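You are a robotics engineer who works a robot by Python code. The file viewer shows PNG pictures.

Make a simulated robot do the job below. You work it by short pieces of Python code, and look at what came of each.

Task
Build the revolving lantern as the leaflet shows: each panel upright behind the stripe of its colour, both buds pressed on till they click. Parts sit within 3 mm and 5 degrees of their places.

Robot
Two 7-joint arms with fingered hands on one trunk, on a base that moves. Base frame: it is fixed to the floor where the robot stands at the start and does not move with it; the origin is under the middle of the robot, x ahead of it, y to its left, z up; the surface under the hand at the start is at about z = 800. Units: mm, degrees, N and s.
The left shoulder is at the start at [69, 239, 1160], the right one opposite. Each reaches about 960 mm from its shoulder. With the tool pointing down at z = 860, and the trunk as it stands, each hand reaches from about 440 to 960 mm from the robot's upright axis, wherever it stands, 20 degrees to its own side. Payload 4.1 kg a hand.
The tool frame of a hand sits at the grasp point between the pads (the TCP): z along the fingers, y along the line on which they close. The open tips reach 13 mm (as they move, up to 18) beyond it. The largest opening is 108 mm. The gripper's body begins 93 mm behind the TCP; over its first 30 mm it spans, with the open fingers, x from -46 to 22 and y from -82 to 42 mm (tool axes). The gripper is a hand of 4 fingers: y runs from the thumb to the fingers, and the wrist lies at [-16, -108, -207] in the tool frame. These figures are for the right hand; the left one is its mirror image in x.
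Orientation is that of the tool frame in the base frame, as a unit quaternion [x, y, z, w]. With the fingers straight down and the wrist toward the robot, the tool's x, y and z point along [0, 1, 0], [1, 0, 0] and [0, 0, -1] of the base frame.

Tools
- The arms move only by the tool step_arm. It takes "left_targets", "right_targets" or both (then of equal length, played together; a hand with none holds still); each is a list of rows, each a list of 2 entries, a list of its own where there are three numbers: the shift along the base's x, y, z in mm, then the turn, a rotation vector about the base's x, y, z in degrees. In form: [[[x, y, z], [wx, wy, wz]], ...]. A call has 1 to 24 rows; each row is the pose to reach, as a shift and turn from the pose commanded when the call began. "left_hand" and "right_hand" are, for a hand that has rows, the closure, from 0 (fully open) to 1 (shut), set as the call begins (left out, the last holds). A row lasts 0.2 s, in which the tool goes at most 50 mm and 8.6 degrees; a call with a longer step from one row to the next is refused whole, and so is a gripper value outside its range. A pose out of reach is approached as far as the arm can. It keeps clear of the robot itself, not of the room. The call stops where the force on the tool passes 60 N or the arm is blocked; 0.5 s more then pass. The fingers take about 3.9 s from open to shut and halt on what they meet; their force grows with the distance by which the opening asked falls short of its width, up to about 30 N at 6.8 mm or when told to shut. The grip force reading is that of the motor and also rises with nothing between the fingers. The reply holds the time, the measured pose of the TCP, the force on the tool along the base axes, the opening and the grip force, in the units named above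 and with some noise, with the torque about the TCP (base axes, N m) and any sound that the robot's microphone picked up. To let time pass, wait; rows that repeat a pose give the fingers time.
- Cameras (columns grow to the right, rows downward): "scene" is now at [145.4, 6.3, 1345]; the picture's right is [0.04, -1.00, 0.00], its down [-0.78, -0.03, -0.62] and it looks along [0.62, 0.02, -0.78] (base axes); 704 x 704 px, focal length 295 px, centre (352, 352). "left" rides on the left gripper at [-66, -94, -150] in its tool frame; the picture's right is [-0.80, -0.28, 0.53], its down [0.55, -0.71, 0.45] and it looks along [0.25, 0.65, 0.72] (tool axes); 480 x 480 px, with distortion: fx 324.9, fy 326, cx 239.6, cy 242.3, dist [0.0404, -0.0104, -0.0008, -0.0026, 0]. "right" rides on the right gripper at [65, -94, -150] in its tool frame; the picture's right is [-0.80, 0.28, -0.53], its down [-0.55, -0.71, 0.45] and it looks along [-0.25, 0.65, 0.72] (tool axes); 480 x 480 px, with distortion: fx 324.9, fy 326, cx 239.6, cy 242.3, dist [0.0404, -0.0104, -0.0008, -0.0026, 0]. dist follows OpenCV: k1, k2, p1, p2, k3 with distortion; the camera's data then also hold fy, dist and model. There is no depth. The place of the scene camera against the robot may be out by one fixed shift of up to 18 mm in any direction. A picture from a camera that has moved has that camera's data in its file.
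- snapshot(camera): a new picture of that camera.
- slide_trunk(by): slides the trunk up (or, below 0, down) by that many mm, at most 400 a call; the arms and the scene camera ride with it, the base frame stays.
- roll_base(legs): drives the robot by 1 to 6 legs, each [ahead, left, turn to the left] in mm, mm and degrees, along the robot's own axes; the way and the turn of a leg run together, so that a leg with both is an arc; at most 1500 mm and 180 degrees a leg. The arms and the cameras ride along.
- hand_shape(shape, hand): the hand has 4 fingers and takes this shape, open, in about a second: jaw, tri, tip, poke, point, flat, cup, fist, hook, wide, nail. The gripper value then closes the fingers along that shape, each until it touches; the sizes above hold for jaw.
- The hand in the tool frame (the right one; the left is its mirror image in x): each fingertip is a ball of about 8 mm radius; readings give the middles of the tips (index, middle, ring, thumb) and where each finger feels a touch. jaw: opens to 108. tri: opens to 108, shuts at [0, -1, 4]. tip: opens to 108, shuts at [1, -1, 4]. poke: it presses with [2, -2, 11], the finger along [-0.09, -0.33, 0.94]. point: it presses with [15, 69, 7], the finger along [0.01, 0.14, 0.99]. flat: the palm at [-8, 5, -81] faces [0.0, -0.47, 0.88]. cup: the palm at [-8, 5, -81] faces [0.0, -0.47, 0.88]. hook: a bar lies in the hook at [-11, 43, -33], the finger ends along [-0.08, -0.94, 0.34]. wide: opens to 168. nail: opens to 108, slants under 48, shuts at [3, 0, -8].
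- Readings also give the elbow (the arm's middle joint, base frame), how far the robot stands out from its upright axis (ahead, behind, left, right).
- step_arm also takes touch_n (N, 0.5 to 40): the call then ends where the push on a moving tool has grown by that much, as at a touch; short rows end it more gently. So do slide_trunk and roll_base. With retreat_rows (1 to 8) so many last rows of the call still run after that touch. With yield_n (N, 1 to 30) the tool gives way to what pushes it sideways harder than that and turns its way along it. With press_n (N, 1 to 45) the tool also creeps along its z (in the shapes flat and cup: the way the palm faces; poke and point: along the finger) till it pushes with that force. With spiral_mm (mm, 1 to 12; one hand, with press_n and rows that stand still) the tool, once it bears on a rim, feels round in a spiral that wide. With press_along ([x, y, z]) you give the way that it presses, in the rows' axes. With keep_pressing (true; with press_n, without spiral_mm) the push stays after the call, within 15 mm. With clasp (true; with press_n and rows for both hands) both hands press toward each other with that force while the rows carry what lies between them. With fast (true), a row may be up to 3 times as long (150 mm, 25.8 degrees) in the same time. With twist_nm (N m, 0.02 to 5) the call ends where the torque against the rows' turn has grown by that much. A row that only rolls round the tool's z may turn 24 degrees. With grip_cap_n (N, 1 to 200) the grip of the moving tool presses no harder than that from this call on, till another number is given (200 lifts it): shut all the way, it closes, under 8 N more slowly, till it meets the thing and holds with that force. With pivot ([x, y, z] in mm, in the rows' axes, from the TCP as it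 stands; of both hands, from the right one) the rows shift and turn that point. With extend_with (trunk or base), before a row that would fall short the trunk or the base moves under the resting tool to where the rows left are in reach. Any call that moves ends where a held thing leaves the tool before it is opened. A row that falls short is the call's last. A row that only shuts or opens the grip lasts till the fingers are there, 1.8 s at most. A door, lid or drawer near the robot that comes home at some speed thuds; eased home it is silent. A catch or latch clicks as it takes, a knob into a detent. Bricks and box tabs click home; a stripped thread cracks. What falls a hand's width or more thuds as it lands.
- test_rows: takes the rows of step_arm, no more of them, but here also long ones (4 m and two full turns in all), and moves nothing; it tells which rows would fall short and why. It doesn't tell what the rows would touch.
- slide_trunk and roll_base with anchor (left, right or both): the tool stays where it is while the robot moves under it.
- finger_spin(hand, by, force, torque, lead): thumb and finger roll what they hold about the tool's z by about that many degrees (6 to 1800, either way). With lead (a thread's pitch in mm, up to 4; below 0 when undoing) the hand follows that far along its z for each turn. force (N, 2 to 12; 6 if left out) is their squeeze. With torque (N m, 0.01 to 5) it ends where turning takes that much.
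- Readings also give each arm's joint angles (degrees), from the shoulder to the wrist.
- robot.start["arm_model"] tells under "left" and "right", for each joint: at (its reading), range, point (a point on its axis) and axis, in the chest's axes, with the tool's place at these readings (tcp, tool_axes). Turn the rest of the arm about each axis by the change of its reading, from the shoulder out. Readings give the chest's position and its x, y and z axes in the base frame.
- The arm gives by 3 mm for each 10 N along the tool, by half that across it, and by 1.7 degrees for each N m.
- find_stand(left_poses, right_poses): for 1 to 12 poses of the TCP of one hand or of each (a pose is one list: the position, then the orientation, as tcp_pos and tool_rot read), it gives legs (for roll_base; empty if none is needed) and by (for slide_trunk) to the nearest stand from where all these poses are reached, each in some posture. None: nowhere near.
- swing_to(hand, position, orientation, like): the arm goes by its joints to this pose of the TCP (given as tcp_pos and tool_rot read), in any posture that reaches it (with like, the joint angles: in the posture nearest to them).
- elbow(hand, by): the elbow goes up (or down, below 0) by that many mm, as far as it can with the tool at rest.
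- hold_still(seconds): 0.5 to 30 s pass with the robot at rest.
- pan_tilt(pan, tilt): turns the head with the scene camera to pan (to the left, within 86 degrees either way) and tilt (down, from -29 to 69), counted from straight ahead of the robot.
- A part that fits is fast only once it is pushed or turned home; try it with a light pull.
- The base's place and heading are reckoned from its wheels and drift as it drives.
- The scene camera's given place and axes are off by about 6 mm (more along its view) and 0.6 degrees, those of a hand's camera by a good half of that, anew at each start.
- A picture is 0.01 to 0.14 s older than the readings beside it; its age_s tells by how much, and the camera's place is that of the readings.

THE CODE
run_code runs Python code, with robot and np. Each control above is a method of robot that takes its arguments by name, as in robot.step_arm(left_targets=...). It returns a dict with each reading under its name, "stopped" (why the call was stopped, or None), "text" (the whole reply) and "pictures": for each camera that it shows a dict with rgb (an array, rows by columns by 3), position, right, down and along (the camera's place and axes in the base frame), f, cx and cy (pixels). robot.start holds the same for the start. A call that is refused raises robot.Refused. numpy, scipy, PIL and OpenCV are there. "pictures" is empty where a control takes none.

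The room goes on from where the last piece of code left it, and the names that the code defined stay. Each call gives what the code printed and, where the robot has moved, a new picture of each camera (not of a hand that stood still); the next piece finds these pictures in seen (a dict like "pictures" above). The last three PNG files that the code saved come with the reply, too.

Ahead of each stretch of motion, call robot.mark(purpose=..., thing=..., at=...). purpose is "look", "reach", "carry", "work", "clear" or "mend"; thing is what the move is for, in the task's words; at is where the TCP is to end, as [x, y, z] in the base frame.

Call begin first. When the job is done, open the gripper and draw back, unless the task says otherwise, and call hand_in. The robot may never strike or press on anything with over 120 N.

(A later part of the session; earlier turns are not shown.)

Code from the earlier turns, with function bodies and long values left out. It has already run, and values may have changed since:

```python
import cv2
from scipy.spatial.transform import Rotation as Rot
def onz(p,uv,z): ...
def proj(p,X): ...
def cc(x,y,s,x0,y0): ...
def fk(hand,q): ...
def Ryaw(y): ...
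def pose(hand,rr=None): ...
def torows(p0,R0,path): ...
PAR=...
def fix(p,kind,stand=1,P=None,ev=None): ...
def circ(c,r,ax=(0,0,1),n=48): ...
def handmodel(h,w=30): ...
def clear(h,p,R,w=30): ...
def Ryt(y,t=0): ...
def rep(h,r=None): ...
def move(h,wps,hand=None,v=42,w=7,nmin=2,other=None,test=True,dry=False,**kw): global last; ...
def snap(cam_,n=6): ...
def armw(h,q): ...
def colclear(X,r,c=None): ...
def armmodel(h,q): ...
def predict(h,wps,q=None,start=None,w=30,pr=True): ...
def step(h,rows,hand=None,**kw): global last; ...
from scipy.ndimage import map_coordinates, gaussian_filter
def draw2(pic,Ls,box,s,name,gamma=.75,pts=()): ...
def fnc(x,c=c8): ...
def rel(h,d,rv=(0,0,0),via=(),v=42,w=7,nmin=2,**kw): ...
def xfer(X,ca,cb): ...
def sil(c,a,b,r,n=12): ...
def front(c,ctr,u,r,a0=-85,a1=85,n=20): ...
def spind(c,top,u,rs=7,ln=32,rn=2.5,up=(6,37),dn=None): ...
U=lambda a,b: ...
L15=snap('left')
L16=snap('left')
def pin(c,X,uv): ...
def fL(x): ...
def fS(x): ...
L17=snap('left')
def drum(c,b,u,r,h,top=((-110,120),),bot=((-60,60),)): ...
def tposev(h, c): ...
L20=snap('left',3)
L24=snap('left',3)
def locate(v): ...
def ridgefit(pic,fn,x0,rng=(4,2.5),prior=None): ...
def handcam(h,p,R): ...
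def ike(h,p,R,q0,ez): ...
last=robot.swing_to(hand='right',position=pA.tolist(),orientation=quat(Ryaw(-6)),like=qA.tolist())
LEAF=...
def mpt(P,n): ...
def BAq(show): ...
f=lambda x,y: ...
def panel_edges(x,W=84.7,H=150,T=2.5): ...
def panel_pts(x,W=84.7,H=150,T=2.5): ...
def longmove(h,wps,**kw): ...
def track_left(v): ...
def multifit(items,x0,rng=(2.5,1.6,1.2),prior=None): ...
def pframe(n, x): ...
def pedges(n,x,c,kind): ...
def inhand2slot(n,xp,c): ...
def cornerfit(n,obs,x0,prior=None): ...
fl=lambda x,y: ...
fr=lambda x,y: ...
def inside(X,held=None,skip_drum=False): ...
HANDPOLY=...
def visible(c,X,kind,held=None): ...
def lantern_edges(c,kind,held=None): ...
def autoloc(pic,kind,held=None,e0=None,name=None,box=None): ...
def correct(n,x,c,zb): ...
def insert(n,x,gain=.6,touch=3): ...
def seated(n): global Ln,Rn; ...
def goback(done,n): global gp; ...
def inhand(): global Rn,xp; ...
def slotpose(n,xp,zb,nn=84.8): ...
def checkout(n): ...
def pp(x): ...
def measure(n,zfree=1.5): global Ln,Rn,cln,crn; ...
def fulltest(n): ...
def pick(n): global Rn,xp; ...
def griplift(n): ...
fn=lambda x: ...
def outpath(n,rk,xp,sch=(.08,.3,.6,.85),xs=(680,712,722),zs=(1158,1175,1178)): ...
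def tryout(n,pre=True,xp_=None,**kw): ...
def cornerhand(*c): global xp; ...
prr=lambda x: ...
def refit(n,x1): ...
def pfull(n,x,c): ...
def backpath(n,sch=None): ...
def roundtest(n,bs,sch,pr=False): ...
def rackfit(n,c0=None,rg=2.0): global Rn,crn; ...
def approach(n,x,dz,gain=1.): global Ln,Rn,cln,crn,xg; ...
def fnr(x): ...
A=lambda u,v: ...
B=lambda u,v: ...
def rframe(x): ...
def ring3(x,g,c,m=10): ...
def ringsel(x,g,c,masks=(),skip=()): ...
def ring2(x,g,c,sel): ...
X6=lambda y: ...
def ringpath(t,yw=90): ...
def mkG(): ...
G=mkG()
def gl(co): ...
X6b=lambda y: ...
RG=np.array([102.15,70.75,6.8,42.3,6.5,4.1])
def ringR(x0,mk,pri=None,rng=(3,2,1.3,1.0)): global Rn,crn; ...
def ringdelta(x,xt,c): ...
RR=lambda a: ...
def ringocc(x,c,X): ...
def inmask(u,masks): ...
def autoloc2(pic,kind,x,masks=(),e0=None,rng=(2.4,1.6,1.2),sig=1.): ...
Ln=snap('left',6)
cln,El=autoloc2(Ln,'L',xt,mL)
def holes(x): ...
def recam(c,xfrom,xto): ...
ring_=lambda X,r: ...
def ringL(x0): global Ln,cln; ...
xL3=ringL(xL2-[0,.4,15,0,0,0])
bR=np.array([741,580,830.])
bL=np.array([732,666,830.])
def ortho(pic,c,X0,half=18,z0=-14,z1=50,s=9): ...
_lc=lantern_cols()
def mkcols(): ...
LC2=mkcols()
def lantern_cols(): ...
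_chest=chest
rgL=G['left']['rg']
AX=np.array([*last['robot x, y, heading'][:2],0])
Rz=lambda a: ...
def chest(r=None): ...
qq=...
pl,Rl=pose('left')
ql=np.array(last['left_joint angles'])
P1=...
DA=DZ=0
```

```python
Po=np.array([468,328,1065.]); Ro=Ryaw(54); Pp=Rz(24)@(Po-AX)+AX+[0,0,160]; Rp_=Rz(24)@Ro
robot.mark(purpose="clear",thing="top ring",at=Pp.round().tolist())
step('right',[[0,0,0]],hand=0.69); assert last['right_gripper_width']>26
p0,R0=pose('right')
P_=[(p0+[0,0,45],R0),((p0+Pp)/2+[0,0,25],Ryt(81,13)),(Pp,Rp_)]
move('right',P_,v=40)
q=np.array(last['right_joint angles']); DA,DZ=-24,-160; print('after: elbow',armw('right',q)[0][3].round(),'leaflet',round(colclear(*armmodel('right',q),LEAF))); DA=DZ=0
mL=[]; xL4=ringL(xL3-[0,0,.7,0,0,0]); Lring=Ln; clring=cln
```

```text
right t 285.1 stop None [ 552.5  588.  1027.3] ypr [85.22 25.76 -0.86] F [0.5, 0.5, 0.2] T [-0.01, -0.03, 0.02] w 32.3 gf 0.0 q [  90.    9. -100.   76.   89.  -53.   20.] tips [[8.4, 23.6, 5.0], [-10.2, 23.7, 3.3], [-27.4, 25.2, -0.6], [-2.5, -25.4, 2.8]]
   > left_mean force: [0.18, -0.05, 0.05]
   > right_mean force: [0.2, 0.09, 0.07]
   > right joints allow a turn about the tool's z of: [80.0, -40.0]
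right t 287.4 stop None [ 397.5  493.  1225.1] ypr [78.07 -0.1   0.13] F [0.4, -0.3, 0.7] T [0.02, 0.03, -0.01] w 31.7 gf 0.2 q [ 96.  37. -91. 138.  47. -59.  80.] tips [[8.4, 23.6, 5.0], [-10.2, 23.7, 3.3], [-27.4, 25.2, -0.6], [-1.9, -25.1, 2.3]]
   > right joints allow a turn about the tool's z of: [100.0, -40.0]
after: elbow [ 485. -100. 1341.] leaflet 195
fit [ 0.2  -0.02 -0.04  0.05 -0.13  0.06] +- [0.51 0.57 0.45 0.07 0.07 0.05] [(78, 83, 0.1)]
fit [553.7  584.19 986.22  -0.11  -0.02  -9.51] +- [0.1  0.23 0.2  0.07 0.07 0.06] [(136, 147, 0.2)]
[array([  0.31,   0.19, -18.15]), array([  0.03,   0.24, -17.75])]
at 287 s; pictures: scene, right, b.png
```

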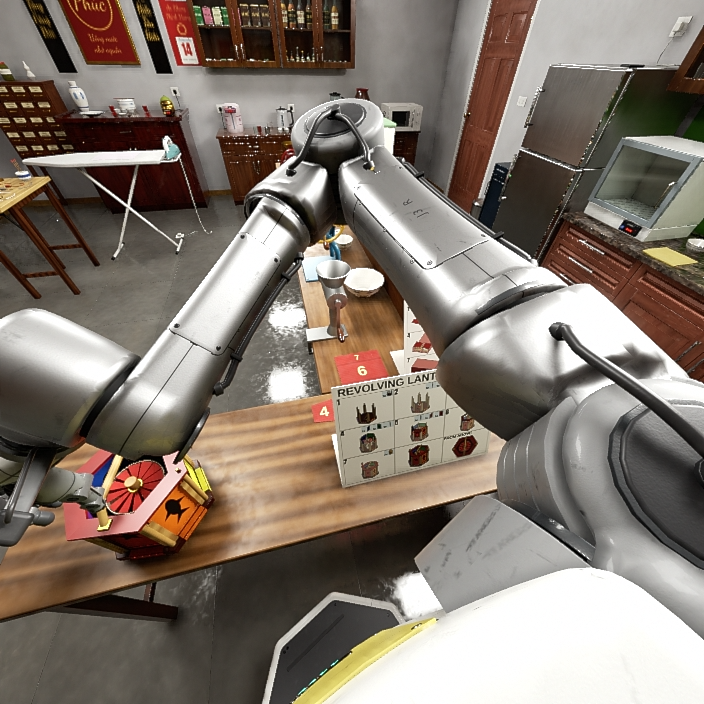

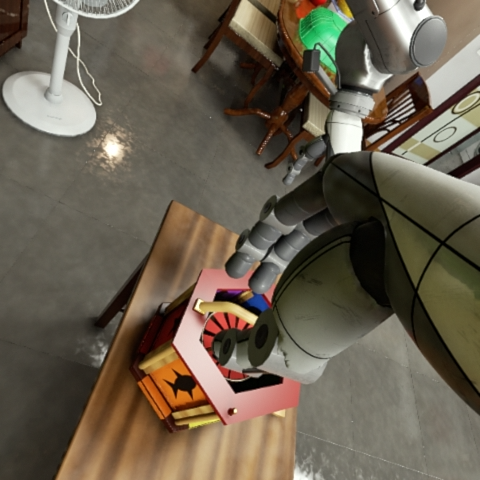

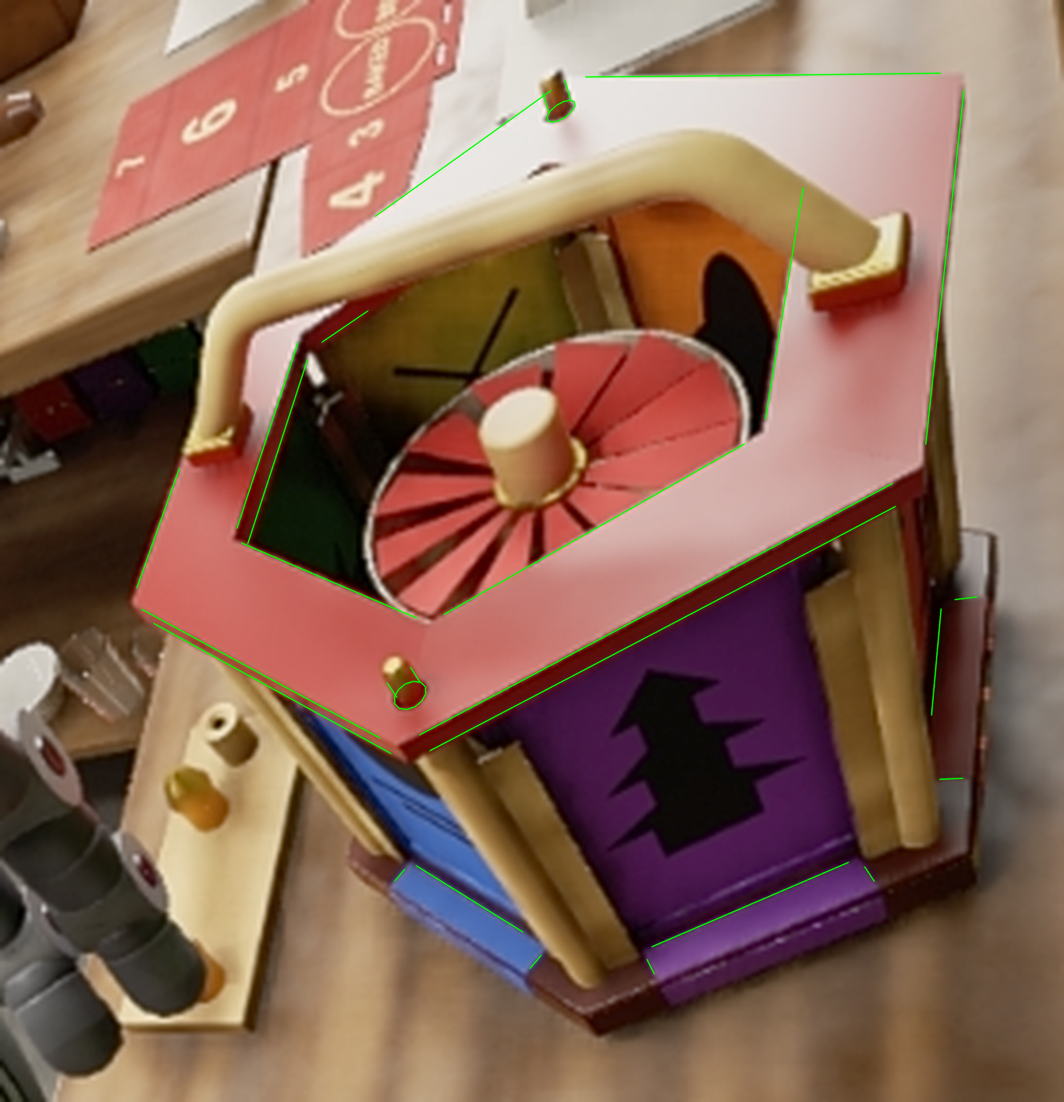

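```python
robot.mark(purpose="reach",thing="first bud",at=[741,580,829])
last=robot.roll_base(legs=[[0,0,-24]]); rep('left'); rep('right'); print(last['robot x, y, heading'],last['stopped'])
pl,Rl=pose('left'); DZ=-160
c1=clear('left',pl+[0,0,DZ],Rl,47); c2=colclear(*armmodel('left',np.array(last['left_joint angles']))); c3=colclear(*armmodel('right',np.array(last['right_joint angles'])),LEAF); c4=clear('right',pose('right')[0]+[0,0,DZ],pose('right')[1],32); DZ=0
print(c1,c2,c3,c4)
Ln=snap('left'); Rn=snap('right'); cln=fix(Ln,'L'); crn=fix(Rn,'R')
draw2(Ln,ring2(xL4,RG,cln,ringsel(xL4,RG,cln))+[proj(cln,np.array([X-[0,0,19],X+[0,0,17]])) for X in(bR,bL)],(0,0,480,480),2,'a.png'); draw2(Rn,ring2(xL4,RG,crn,ringsel(xL4,RG,crn)),(0,0,480,480),2,'b.png')
```

```text
left t 289.5 stop None [ 760.9  557.4 1058.2] ypr [-84.27  -0.1   -0.23] F [-0.4, 0.0, -0.3] T [0.02, -0.01, 0.0] w 47.3 gf 0.1 q [ 65.  60. -72.  68. 126. -62. -73.] tips [[-8.7, 32.1, 4.3], [9.7, 32.1, 5.1], [27.5, -7.8, -60.2], [3.0, -32.9, 3.5]]
right t 289.5 stop None [ 468.2  328.9 1224.3] ypr [54.11 -0.11  0.4 ] F [-0.4, 0.3, 0.4] T [0.01, -0.02, 0.0] w 31.7 gf 0.0 q [ 96.  37. -91. 138.  48. -58.  79.] tips [[8.4, 23.6, 5.0], [-10.2, 23.7, 3.3], [-27.4, 25.2, -0.6], [-1.9, -25.1, 2.3]]
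[46.4, 250.4, -3.9] None
59.65493849076884 119.5106056428586 195.7694954753169 138.88353091669
at 290 s; pictures: scene, right, left, a.png, b.png
```

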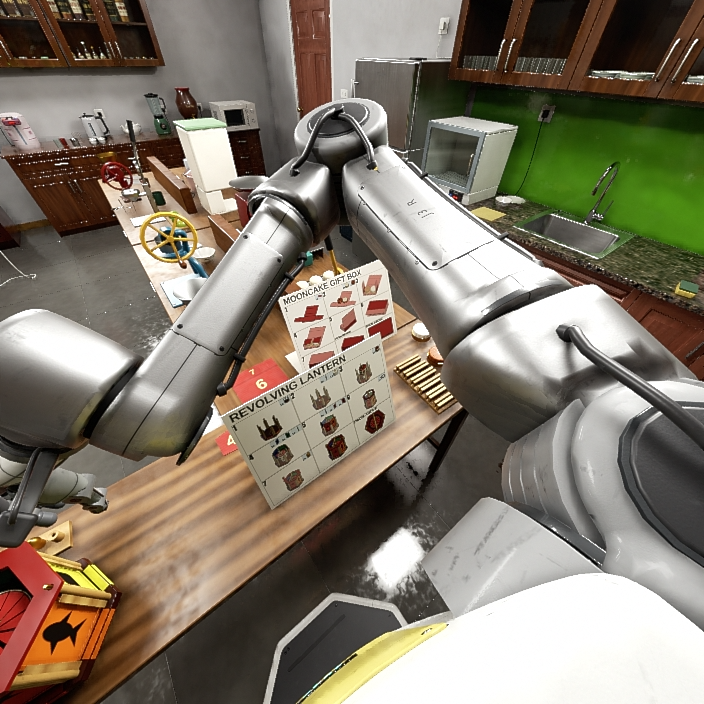

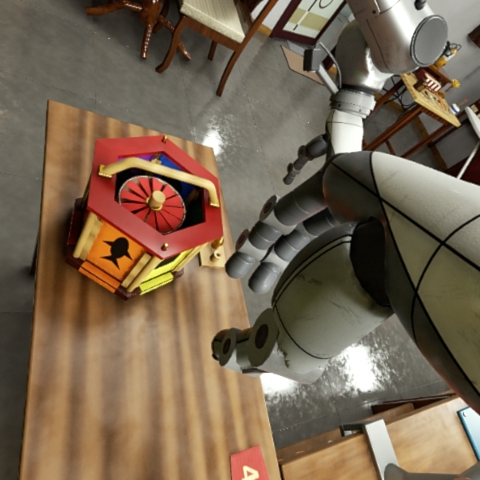

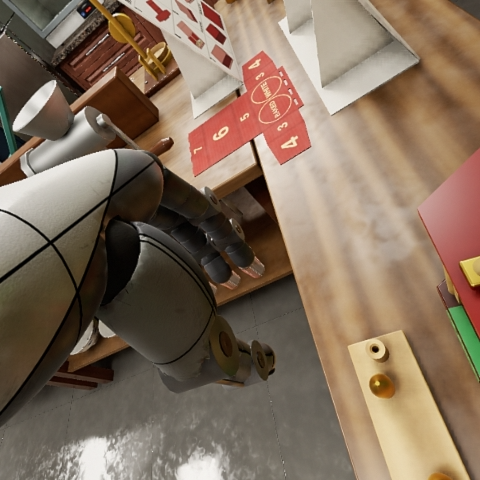

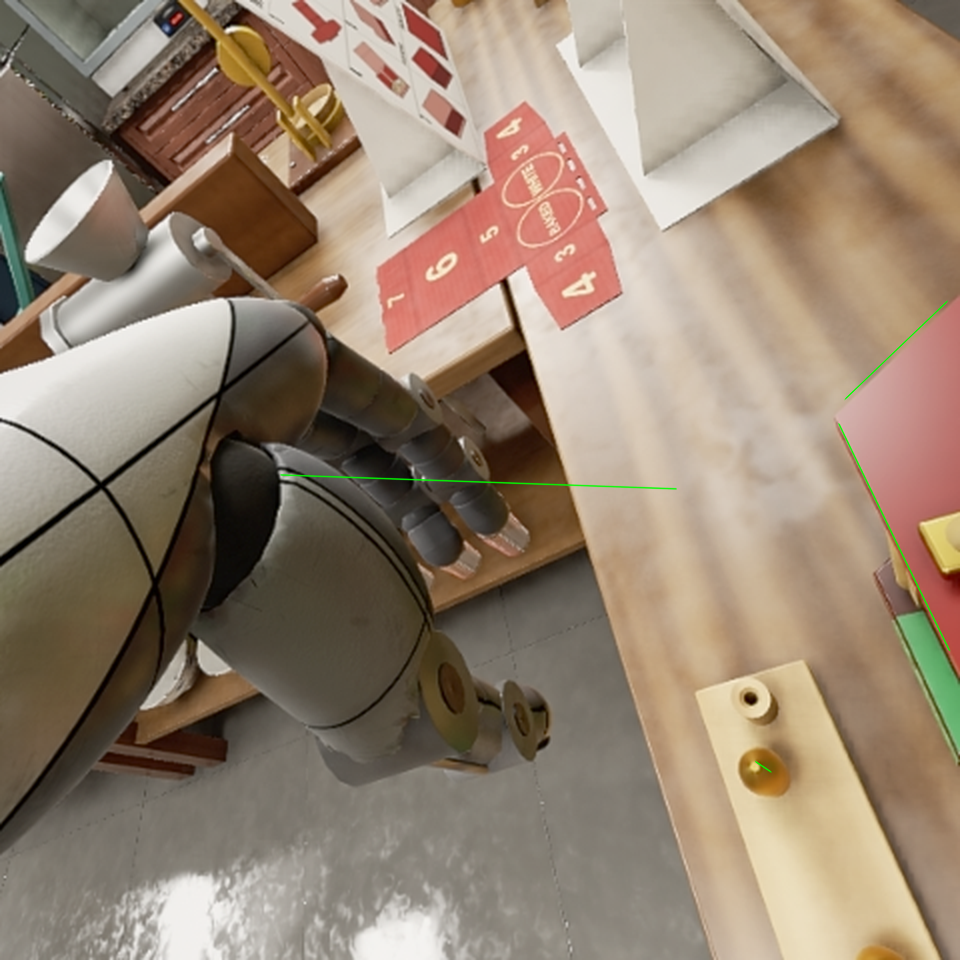

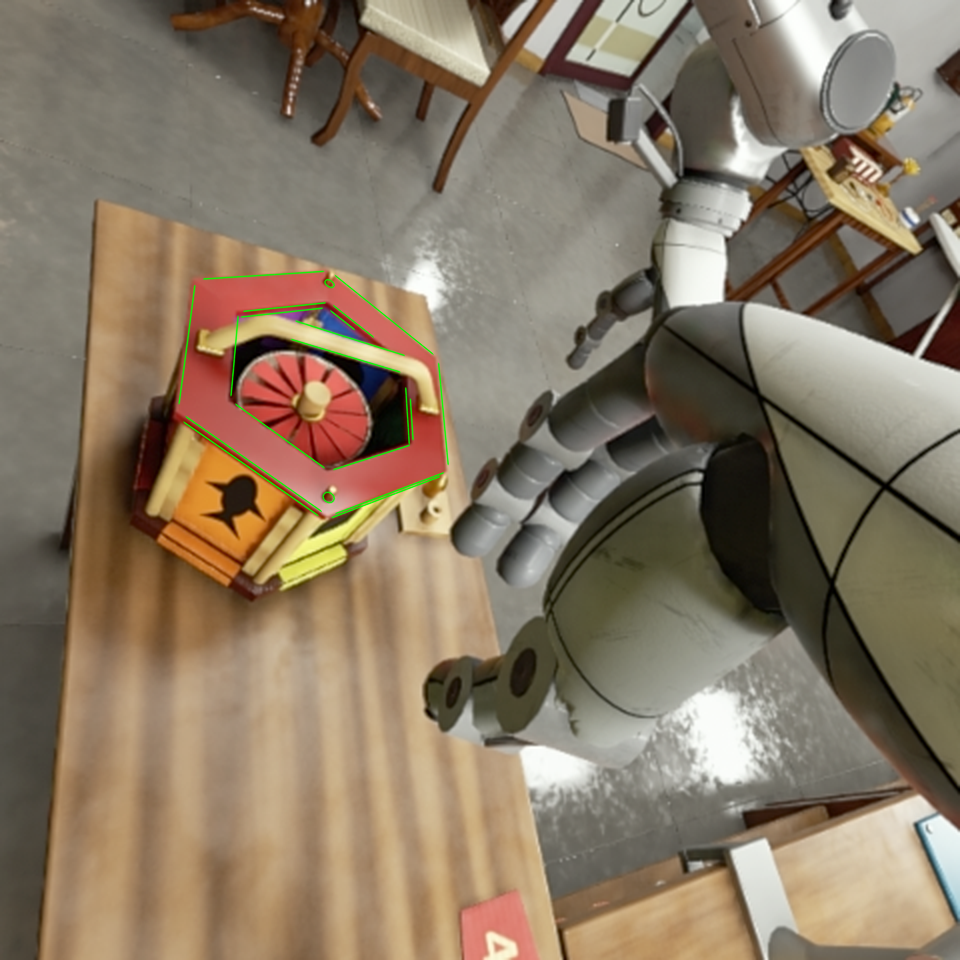

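```python
Lb0=Ln; clb0=cln
last=robot.slide_trunk(by=-160); rep('left'); rep('right'); print(last['chest position'],last['left_elbow'])
Ln=snap('left'); Rn=snap('right'); cln=fix(Ln,'L'); crn=fix(Rn,'R'); Lb1=Ln; clb1=cln
BPRO=np.array([[0,9.9],[13.5,9.9],[14.5,9.6],[20,11.1],[29,7.6],[36,2.0]])
def budsil(c,X,Rb=np.eye(3),pro=None):
    # outline parts: equator arcs, foot sides, foot bottom arc, tip circle
    pro=BPRO if pro is None else pro; v=Rb.T@(c['position']-X); az=np.arctan2(v[1],v[0]); out={}
    C=lambda h,r,a0,a1,m:np.c_[r*np.cos(az+np.radians(np.linspace(a0,a1,m))),r*np.sin(az+np.radians(np.linspace(a0,a1,m))),np.full(m,h)]
    out['tip']=C(*pro[5],0,360,13); out['bot']=C(*pro[0],-80,80,17)
    for s,k in((1,'a'),(-1,'b')):
        out['eq'+k]=C(*pro[3],s*75,s*112,7); out['side'+k]=np.linspace(C(1,pro[0,1],s*87,s*87,1)[0],C(10,pro[0,1],s*87,s*87,1)[0],6)
    return {k:proj(c,e@Rb.T+X) for k,e in out.items()}
def budwire(c,X,Rb=np.eye(3)):
    a=np.linspace(0,2*np.pi,41); return [proj(c,np.c_[r*np.cos(a),r*np.sin(a),np.full(41,h)]@Rb.T+X) for h,r in BPRO[[0,3,4,5]]]
def boxat(c,X,r): u=proj(c,X); return (int(u[0])-r,int(u[1])-r,int(u[0])+r,int(u[1])+r)
XB=np.array([741,580,811.])
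draw2(Lb0,budwire(clb0,XB),boxat(clb0,XB+[0,0,18],25),16,'a.png'); draw2(Lb1,budwire(clb1,XB),boxat(clb1,XB+[0,0,18],35),12,'b.png'); print(boxat(clb0,XB+[0,0,18],25),boxat(clb1,XB+[0,0,18],35))
```

```text
left t 292.0 stop None [761.4 558.1 901.1] ypr [-84.27  -0.11  -0.12] F [-0.5, 0.3, -0.4] T [0.02, 0.03, 0.02] w 47.3 gf 0.1 q [ 65.  60. -72.  68. 126. -62. -73.] tips [[-8.7, 32.1, 4.3], [9.7, 32.1, 5.1], [27.5, -7.8, -60.2], [3.0, -32.9, 3.5]]
right t 292.0 stop None [ 467.2  327.9 1066.1] ypr [54.11 -0.04  0.25] F [0.0, -0.4, 0.5] T [0.02, 0.02, 0.0] w 31.7 gf 0.1 q [ 97.  37. -91. 138.  48. -58.  79.] tips [[8.4, 23.6, 5.0], [-10.2, 23.7, 3.3], [-27.4, 25.2, -0.6], [-1.9, -25.1, 2.3]]
[49.5, 246.2, 1250.5] [442.6, 718.5, 1222.0]
(356, 358, 406, 408) (294, 316, 364, 386)
at 292 s; pictures: scene, right, left, a.png, b.png
```

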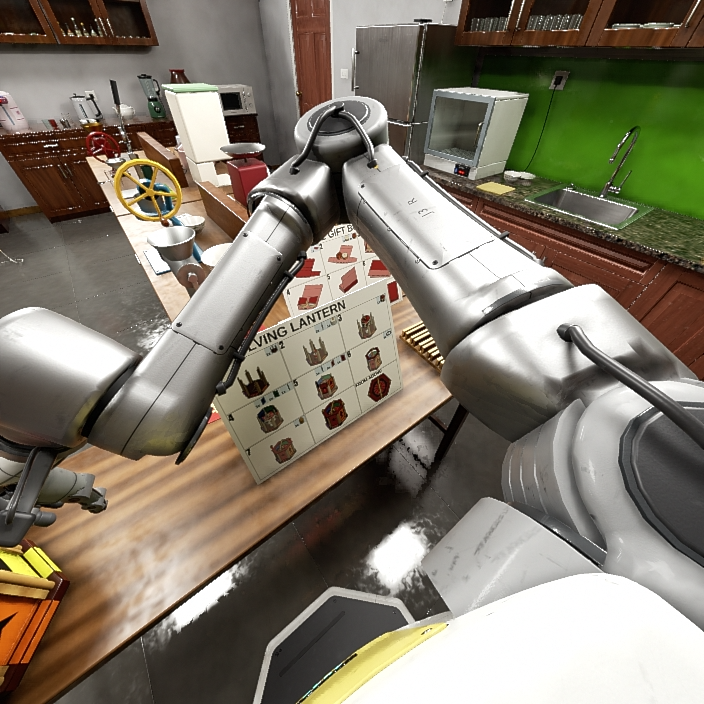

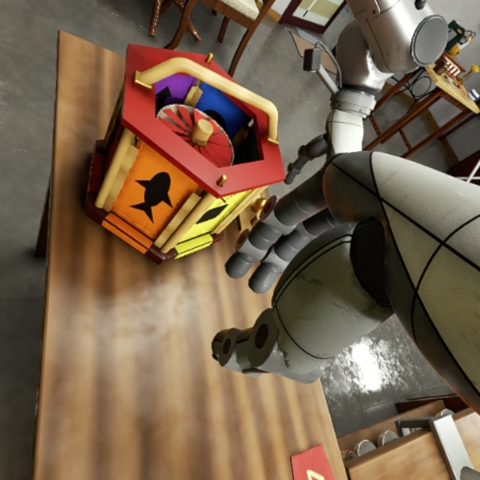

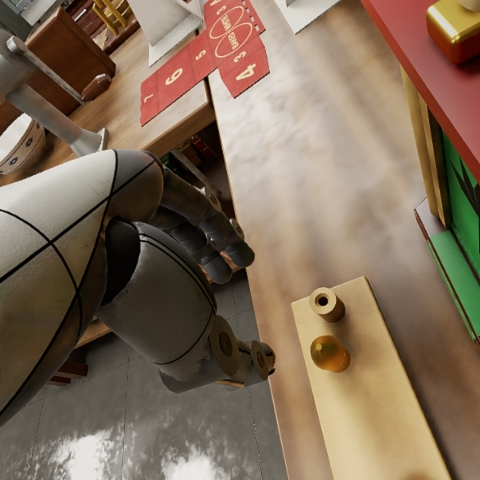

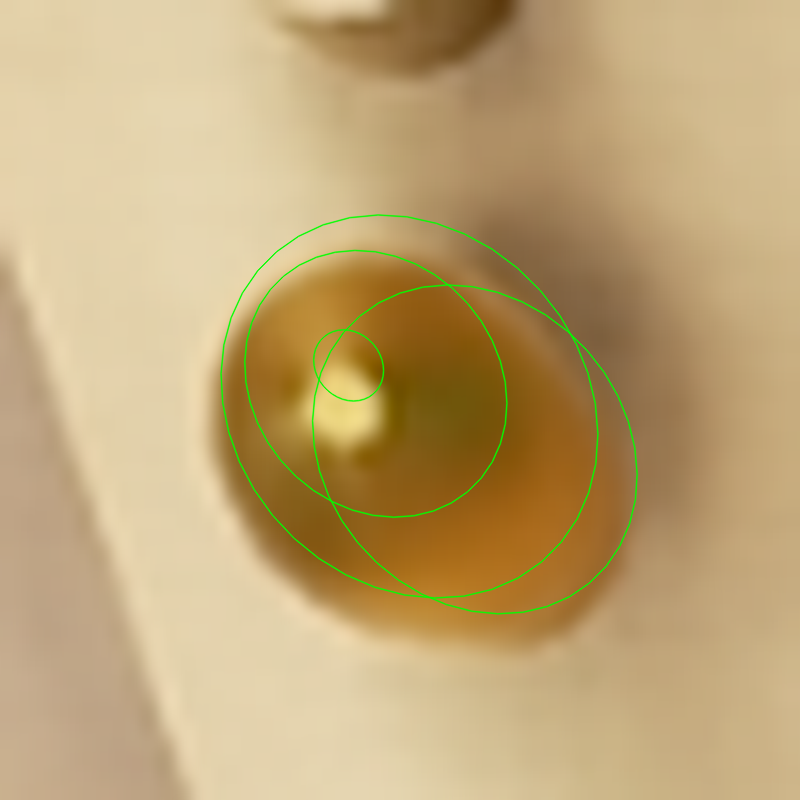

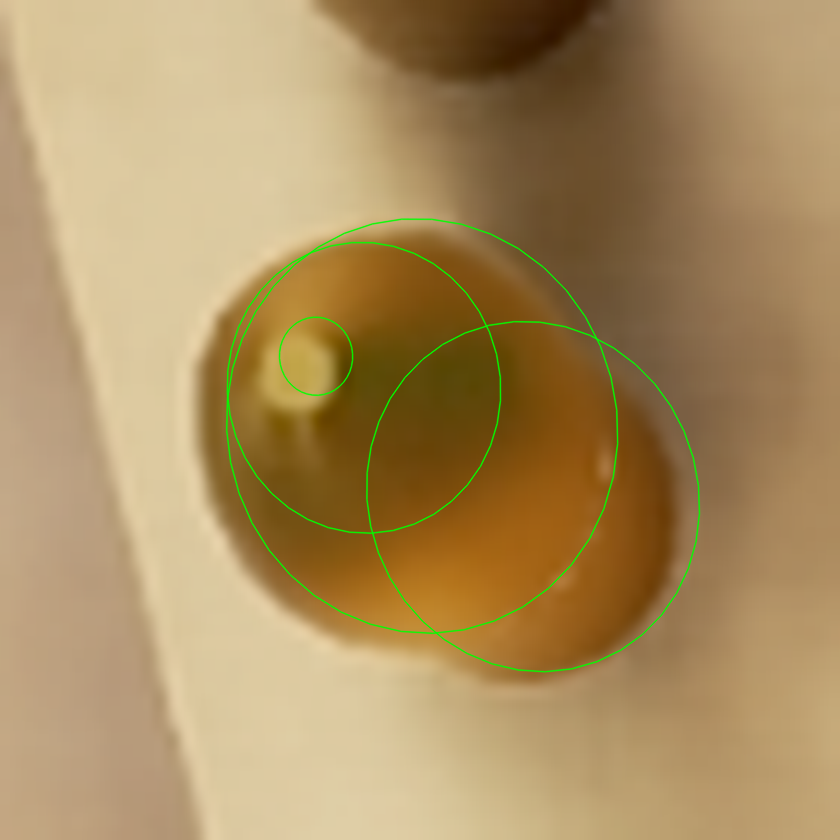

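```python
def budsel(c,X,Rb=np.eye(3),masks=(),pro=None,ds=1.5):
    pro=BPRO if pro is None else pro; a=np.linspace(0,2*np.pi,120,endpoint=False); parts=[]
    P3=lambda i,t:np.c_[pro[i,1]*np.cos(t),pro[i,1]*np.sin(t),pro[i,0]]@Rb.T+X
    for ids in([0,1],[2,3,4,5]):
        I=np.repeat(ids,120); T=np.tile(a,len(ids)); u=proj(c,P3(I,T)); h=cv2.convexHull(u.astype(np.float32),returnPoints=False)[:,0]; h=np.r_[h,h[0]]
        s=np.r_[0,np.cumsum(np.linalg.norm(np.diff(u[h],axis=0),axis=1))]; f=np.interp(np.arange(0,s[-1],ds),s,np.arange(len(h))); k=f.astype(int); w=f-k
        parts.append((np.c_[I[h[k]],T[h[k]],I[h[k+1]],T[h[k+1]],w],u[h[k]]*(1-w[:,None])+u[h[k+1]]*w[:,None],u[h].astype(np.float32)))
    out=[]
    for j in(0,1):
        D,u,_=parts[j]; ok=np.array([cv2.pointPolygonTest(parts[1-j][2],(float(p),float(q)),True)<-1 for p,q in u])&~inmask(u,masks); idx=np.where(ok)[0]
        out+=[D[run] for run in np.split(idx,np.where(np.diff(idx)>1)[0]+1) if len(run)>=3]
    return out
def bud2(c,X,sel,Rb=np.eye(3),pro=None,tip=True):
    pro=BPRO if pro is None else pro
    P3=lambda i,t:np.c_[pro[i.astype(int),1]*np.cos(t),pro[i.astype(int),1]*np.sin(t),pro[i.astype(int),0]]
    out=[proj(c,(P3(D[:,0],D[:,1])*(1-D[:,4:5])+P3(D[:,2],D[:,3])*D[:,4:5])@Rb.T+X) for D in sel]
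    if tip: out.append(proj(c,P3(np.full(13,5),np.linspace(0,2*np.pi,13))@Rb.T+X))
    return out
def budinit(pic,c,X,masks=(),rg=4,Rb=np.eye(3)):
    im=gaussian_filter(pic['rgb'].astype(float),(.7,.7,0)); gm=np.sqrt(sum((g_**2).sum(2) for g_ in np.gradient(im,axis=(0,1)))); sel=budsel(c,X,Rb,masks); best=(-1,None)
    for dx in np.arange(-rg,rg+.1,.5):
        for dy in np.arange(-rg,rg+.1,.5):
            u=np.concatenate(bud2(c,X+[dx,dy,0],sel,Rb))-.5; sc=np.sqrt(map_coordinates(gm,[u[:,1],u[:,0]],order=1)).mean()
            if sc>best[0]: best=(sc,X+[dx,dy,0])
    return best[1]
VS=[]
for pic,X in[(Lb1,bR),(L17,bL),(L20,bR),(L24,bR),(L24,bL),(L15,bR),(L16,bL),(L20,bL)]:
    c_=fix(pic,'L'); X0=budinit(pic,c_,X-[0,0,19]); VS.append((pic,c_,X0,budsel(c_,X0)))
PRO=lambda y:np.array([[0,y[0]],[13.5,y[0]],[14.5,y[0]-.3],[y[1],y[2]],[y[3],y[4]],[y[5],y[6]]])
it=[(pic,(lambda y,i=i,c_=c_,sel=sel:bud2(c_,np.r_[y[7+2*i:9+2*i],811],sel,pro=PRO(y),tip=i in(0,4,5)))) for i,(pic,c_,X0,sel) in enumerate(VS)]
y=multifit(it,np.r_[9.9,20,11.1,29,7.6,36,2,np.concatenate([v_[2][:2] for v_ in VS])],rng=(1.5,1.2,1),prior=lambda y:[(y[3]-29)/1])
BPRO=PRO(y); print(BPRO); XB=np.r_[y[7:9],811]
draw2(Lb1,it[0][1](y),boxat(clb1,XB+[0,0,18],30),12,'a.png'); draw2(L17,it[1][1](y),boxat(VS[1][1],bL,30),12,'b.png')
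```

```text
fit [  9.75  20.14  11.15  28.6    8.13  35.27   2.02 742.53 580.26 733.53 666.57 742.36 580.41 741.72 581.3  731.87 666.9  741.81 578.92 734.35 666.87
 732.57 666.28] +- [0.03 0.15 0.03 0.21 0.11 0.09 0.04 0.04 0.04 0.11 0.04 0.09 0.11 0.06 0.08 0.06 0.06 0.05 0.04 0.11 0.05 0.08 0.07] [(88, 88, 0.1), (67, 71, 0.09), (58, 60, 0.1), (69, 69, 0.09), (78, 82, 0.09), (83, 84, 0.1), (60, 62, 0.09), (61, 61, 0.1)]
[[ 0.    9.75]
 [13.5   9.75]
 [14.5   9.45]
 [20.14 11.15]
 [28.6   8.13]
 [35.27  2.02]]
at 292 s; pictures: a.png, b.png
```

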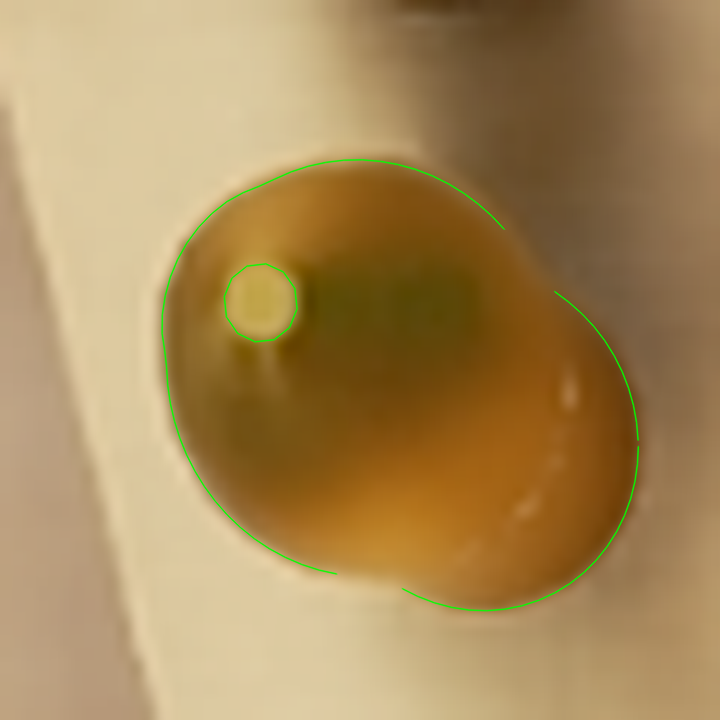

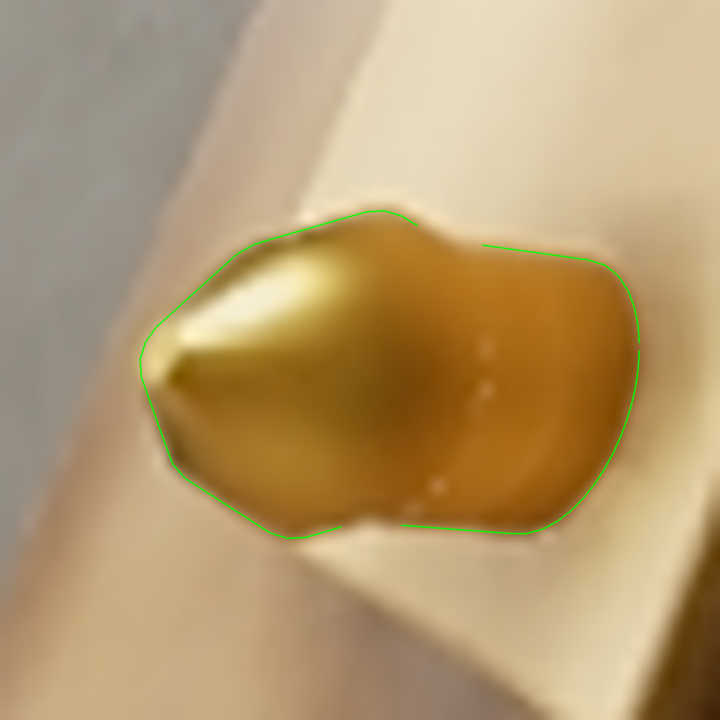

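```python
def hold2(c,y):
    X=np.array([y[0],y[1],y[2]]); a=np.linspace(0,2*np.pi,31); v=c['position']-X; az=np.arctan2(v[1],v[0]); b_=az+np.radians(np.linspace(-80,80,15))
    return [proj(c,X+y[3]*np.c_[np.cos(a),np.sin(a),0*a]),proj(c,X+y[4]*np.c_[np.cos(a),np.sin(a),0*a]),proj(c,np.r_[X[:2],811]+y[3]*np.c_[np.cos(b_),np.sin(b_),0*b_])]
h0=onz(clb1,np.array([322.7,301.2]),833); print(h0)
yh=multifit([(Lb1,lambda y:hold2(clb1,y))],np.r_[h0,8.8,3.5],rng=(3,2,1.3)); draw2(Lb1,hold2(clb1,yh),(290,275,365,380),9,'a.png')
print('holder from bud',np.linalg.norm(yh[:2]-XB[:2]),np.degrees(np.arctan2(*(yh[:2]-XB[:2])[::-1]))%360)
Rn=snap('right',4); crn=fix(Rn,'R'); Xh,rh_=handmodel('left',47); pl,Rl=pose('left'); Xw=Xh@Rl.T+pl
def sph(c,X,r):
    v=c['position']-X; v/=np.linalg.norm(v); return proj(c,np.r_[circ(X,r,v,24),circ(X,r,v,24)[:1]])
draw2(Rn,[sph(crn,X,r) for X,r in zip(Xw,rh_) if r>=18.5],(270,0,420,190),6,'b.png')
def Rlean(y,ph,t=0): return Ryaw(y)@Rot.from_euler('yx',[-ph,t],degrees=True).as_matrix()
print(Rlean(-55,15)@[0,0,-100])
for yw in(-50,-55,-60,-65,-70):
    print(yw,[[int(clear('left',XB+[0,0,17],Rlean(yw,ph,t),24)) for ph in(0,10,15,20,25)] for t in(0,6,12)])
```

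```text
[731.43 547.08 833.  ]
fit [731.57 546.57 832.02  10.03   3.44] +- [0.07 0.14 0.35 0.08 0.06] [(76, 77, 0.36)]
holder from bud 35.42568344985348 251.98242609560498
[21.2  14.85 96.59]
-50 [[-8, -7, -2, 8, 21], [-6, 2, 5, 13, 25], [-6, 11, 17, 25, 34]]
-55 [[-15, -7, 2, 16, 29], [-7, 2, 8, 18, 31], [0, 11, 18, 27, 38]]
-60 [[-17, -2, 10, 23, 37], [-7, 2, 12, 24, 37], [0, 12, 20, 31, 43]]
-65 [[-17, 4, 18, 31, 45], [-7, 6, 17, 30, 43], [0, 13, 23, 35, 47]]
-70 [[-12, 13, 26, 39, 52], [-7, 11, 23, 36, 50], [0, 15, 26, 39, 52]]
at 292 s; pictures: a.png, b.png
```

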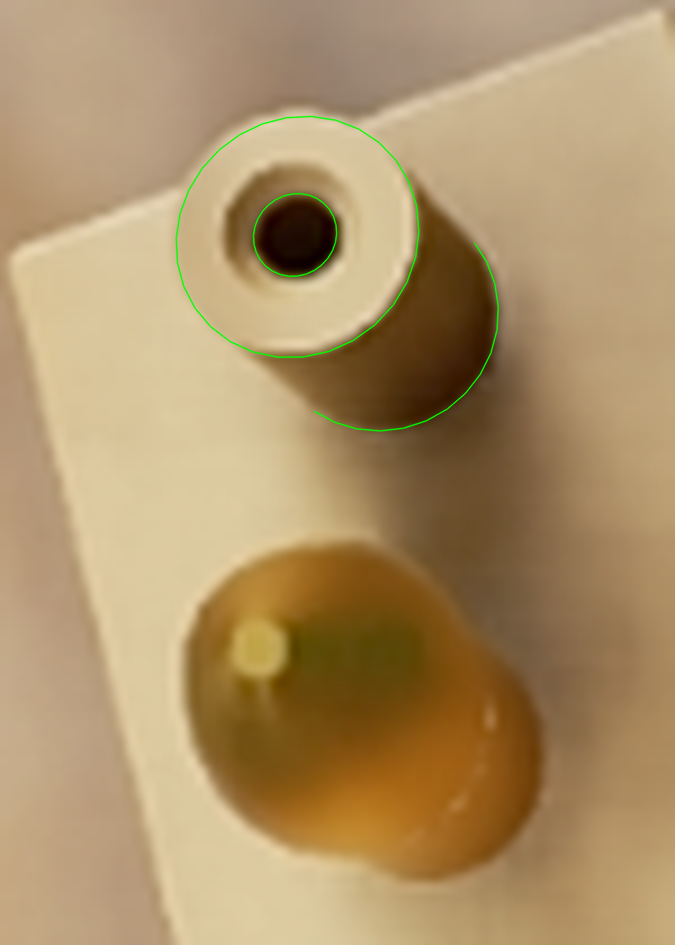

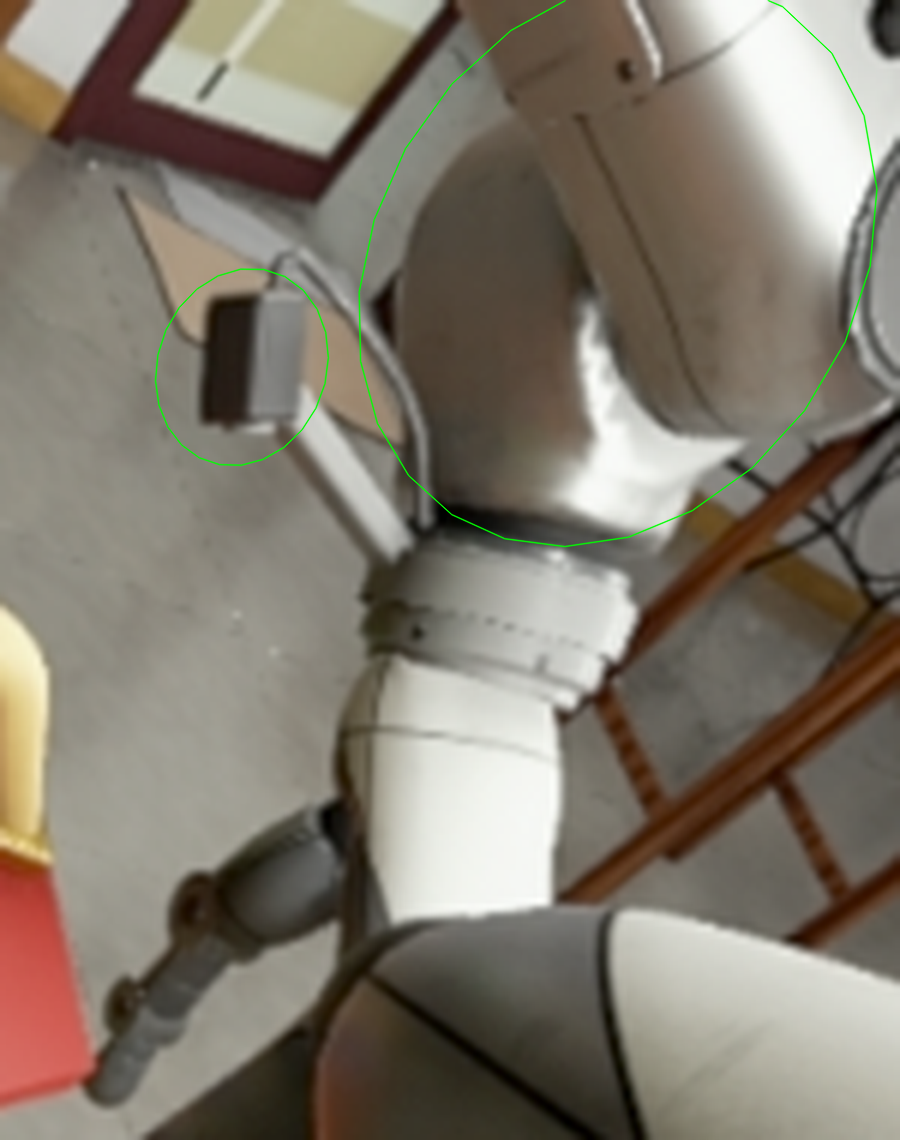

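```python
XBR=XB.copy(); XH=yh.copy(); XBL=np.array([733.4,666.6,811.]); Rg=Ryaw(-76)
g=XBL+[0,0,17]-Rg@[.3,-1,0]
P_=[(g+[0,0,42],Rg),(g,Rg)]; predict('left',P_,w=32); print(robot.test_rows(left_targets=torows(*pose('left'),P_))['text'])
robot.mark(purpose="reach",thing="first bud",at=g.round().tolist())
move('left',P_[:1],hand=0.72,v=26)
print(last['left_elbow']); predict('left',[(g,Rg)],w=32)
Ln=snap('left',4); cln=fix(Ln,'L'); draw2(Ln,bud2(cln,XBL,budsel(cln,XBL)),(200,240,350,390),7,'a.png')
```

```text
pred [733. 666. 870.] [ 58.  66. -70.  63. 130. -62. -80.] elbow [ 408.  753. 1210.] arm 120 hand 50 leaflet 463
  pred [733. 666. 828.] [ 55.  62. -70.  57. 130. -61. -84.] elbow [ 416.  739. 1183.] arm 93 hand 50 leaflet 510
every row is in reach
left fingertips at the last pose, as now bent (base frame): [[732.0, 629.0, 823.0], [751.0, 634.0, 822.0], [758.0, 677.0, 887.0], [728.0, 695.0, 824.0]]
left t 294.4 stop None [734.1 662.7 867.8] ypr [-75.99  -0.01   0.11] F [0.7, 1.0, -0.7] T [-0.01, 0.02, -0.01] w 28.2 gf 0.1 q [ 58.  67. -70.  65. 129. -60. -78.] tips [[-9.3, 22.0, 5.1], [10.1, 22.2, 3.1], [27.2, -8.0, -59.3], [1.0, -23.5, 3.3]]
   > left joints allow a turn about the tool's z of: [40.0, -40.0]
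[401.9, 759.0, 1211.1]
  pred [733. 666. 828.] [ 55.  62. -69.  57. 129. -61. -83.] elbow [ 415.  741. 1182.] arm 92 hand 50 leaflet 511
at 294 s; pictures: scene, left, a.png
```

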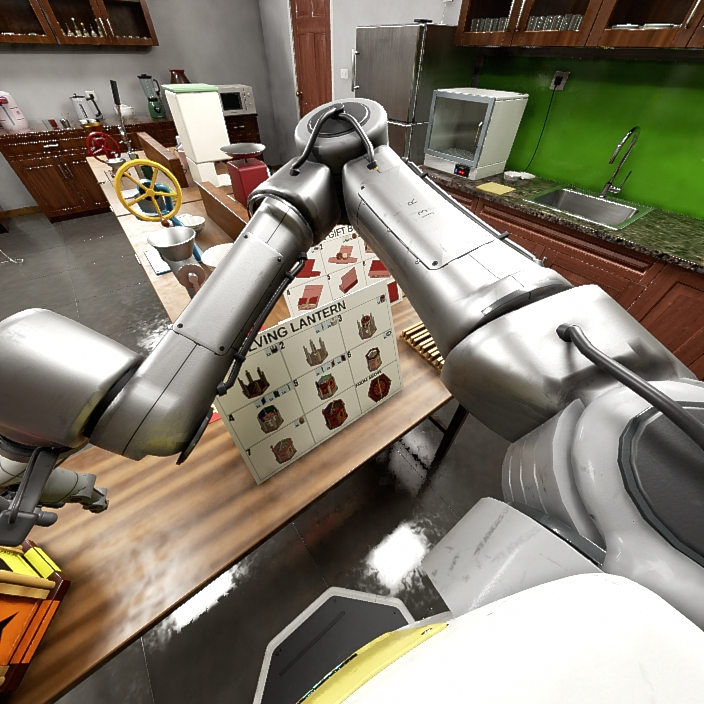

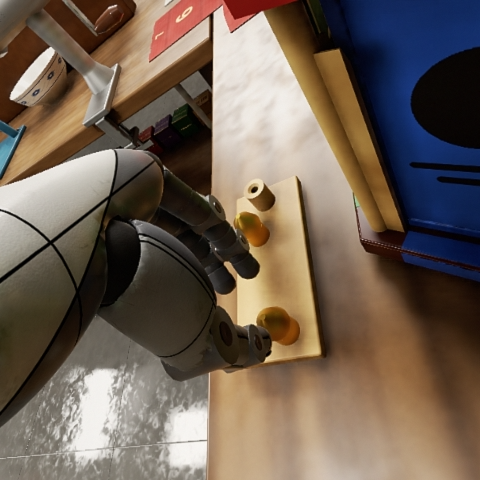

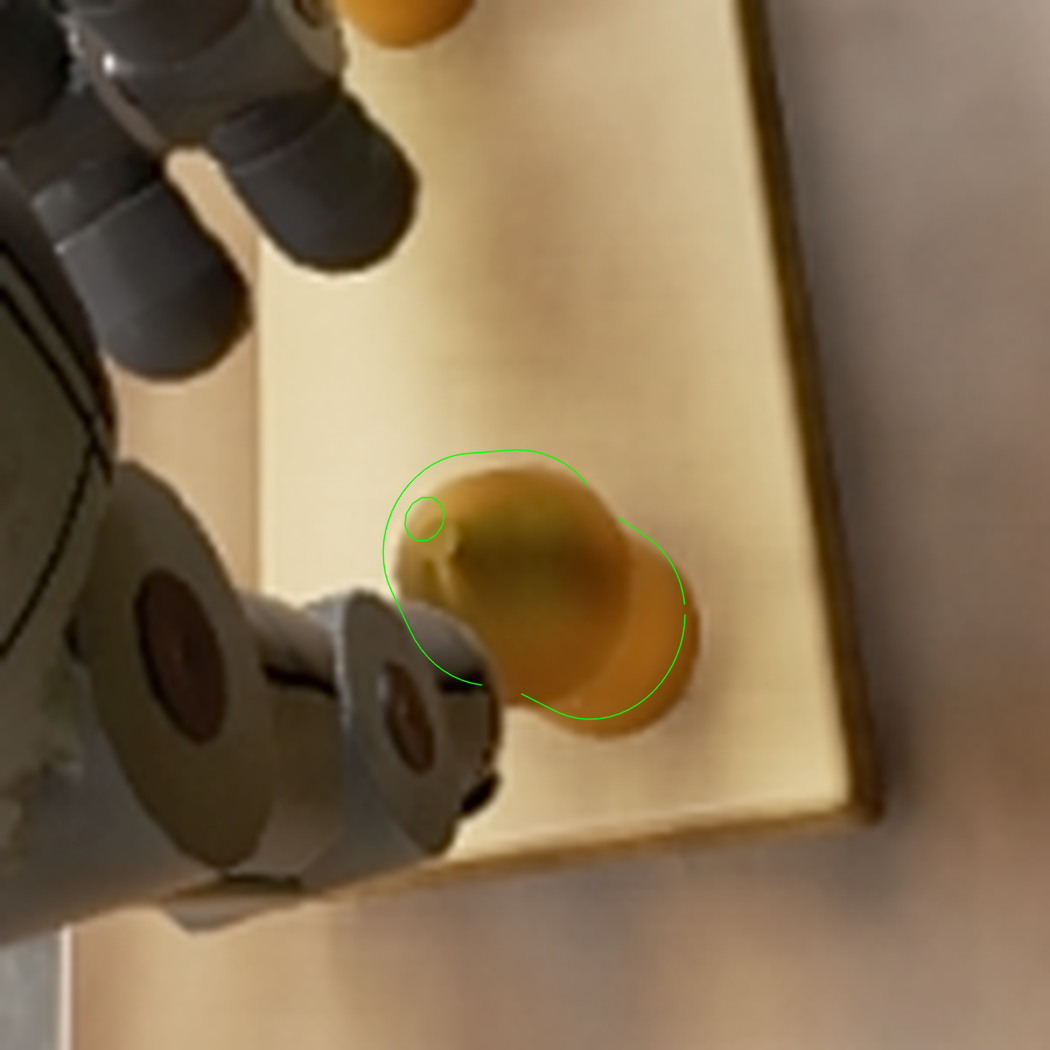

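```python
mT=[[cc(*u,7,200,240) for u in[(-100,380),(150,440),(260,575),(380,575),(480,615),(515,690),(515,800),(460,870),(-100,1000)]],[cc(*u,7,200,240) for u in[(-300,-400),(150,-330),(230,-130),(350,-50),(365,70),(435,170),(400,270),(280,300),(240,385),(-300,400)]]]
X0=budinit(Ln,cln,XBL,mT); sl=budsel(cln,X0,masks=mT); X1=budinit(Ln,cln,XBR,mT); sr=budsel(cln,X1,masks=mT)
y=multifit([(Ln,lambda y:bud2(cln,np.r_[y[:2],y[2]],sl,tip=False)+bud2(cln,np.r_[y[3:5],y[2]],sr,tip=False))],np.r_[X0,X1[:2]],rng=(1.6,1.2,1),prior=lambda y:[(y[2]-811)/1.,(np.linalg.norm(y[:2]-y[3:5])-86.9)/.7])
XBL=y[:3]; draw2(Ln,bud2(cln,XBL,sl)+bud2(cln,np.r_[y[3:5],y[2]],sr),(200,195,350,365),6,'a.png')
p,R=tposev('left',cln); print(p,pose('left')[0],R.T@(XBL-p))
```

```text
fit [732.01 669.04 811.54 742.2  583.25] +- [0.15 0.15 0.35 0.16 0.29] [(112, 114, 0.1)]
[732.44 665.84 867.91] [734.1 662.7 867.8] [ 0.09 -3.27 56.37]
at 294 s; pictures: a.png
```

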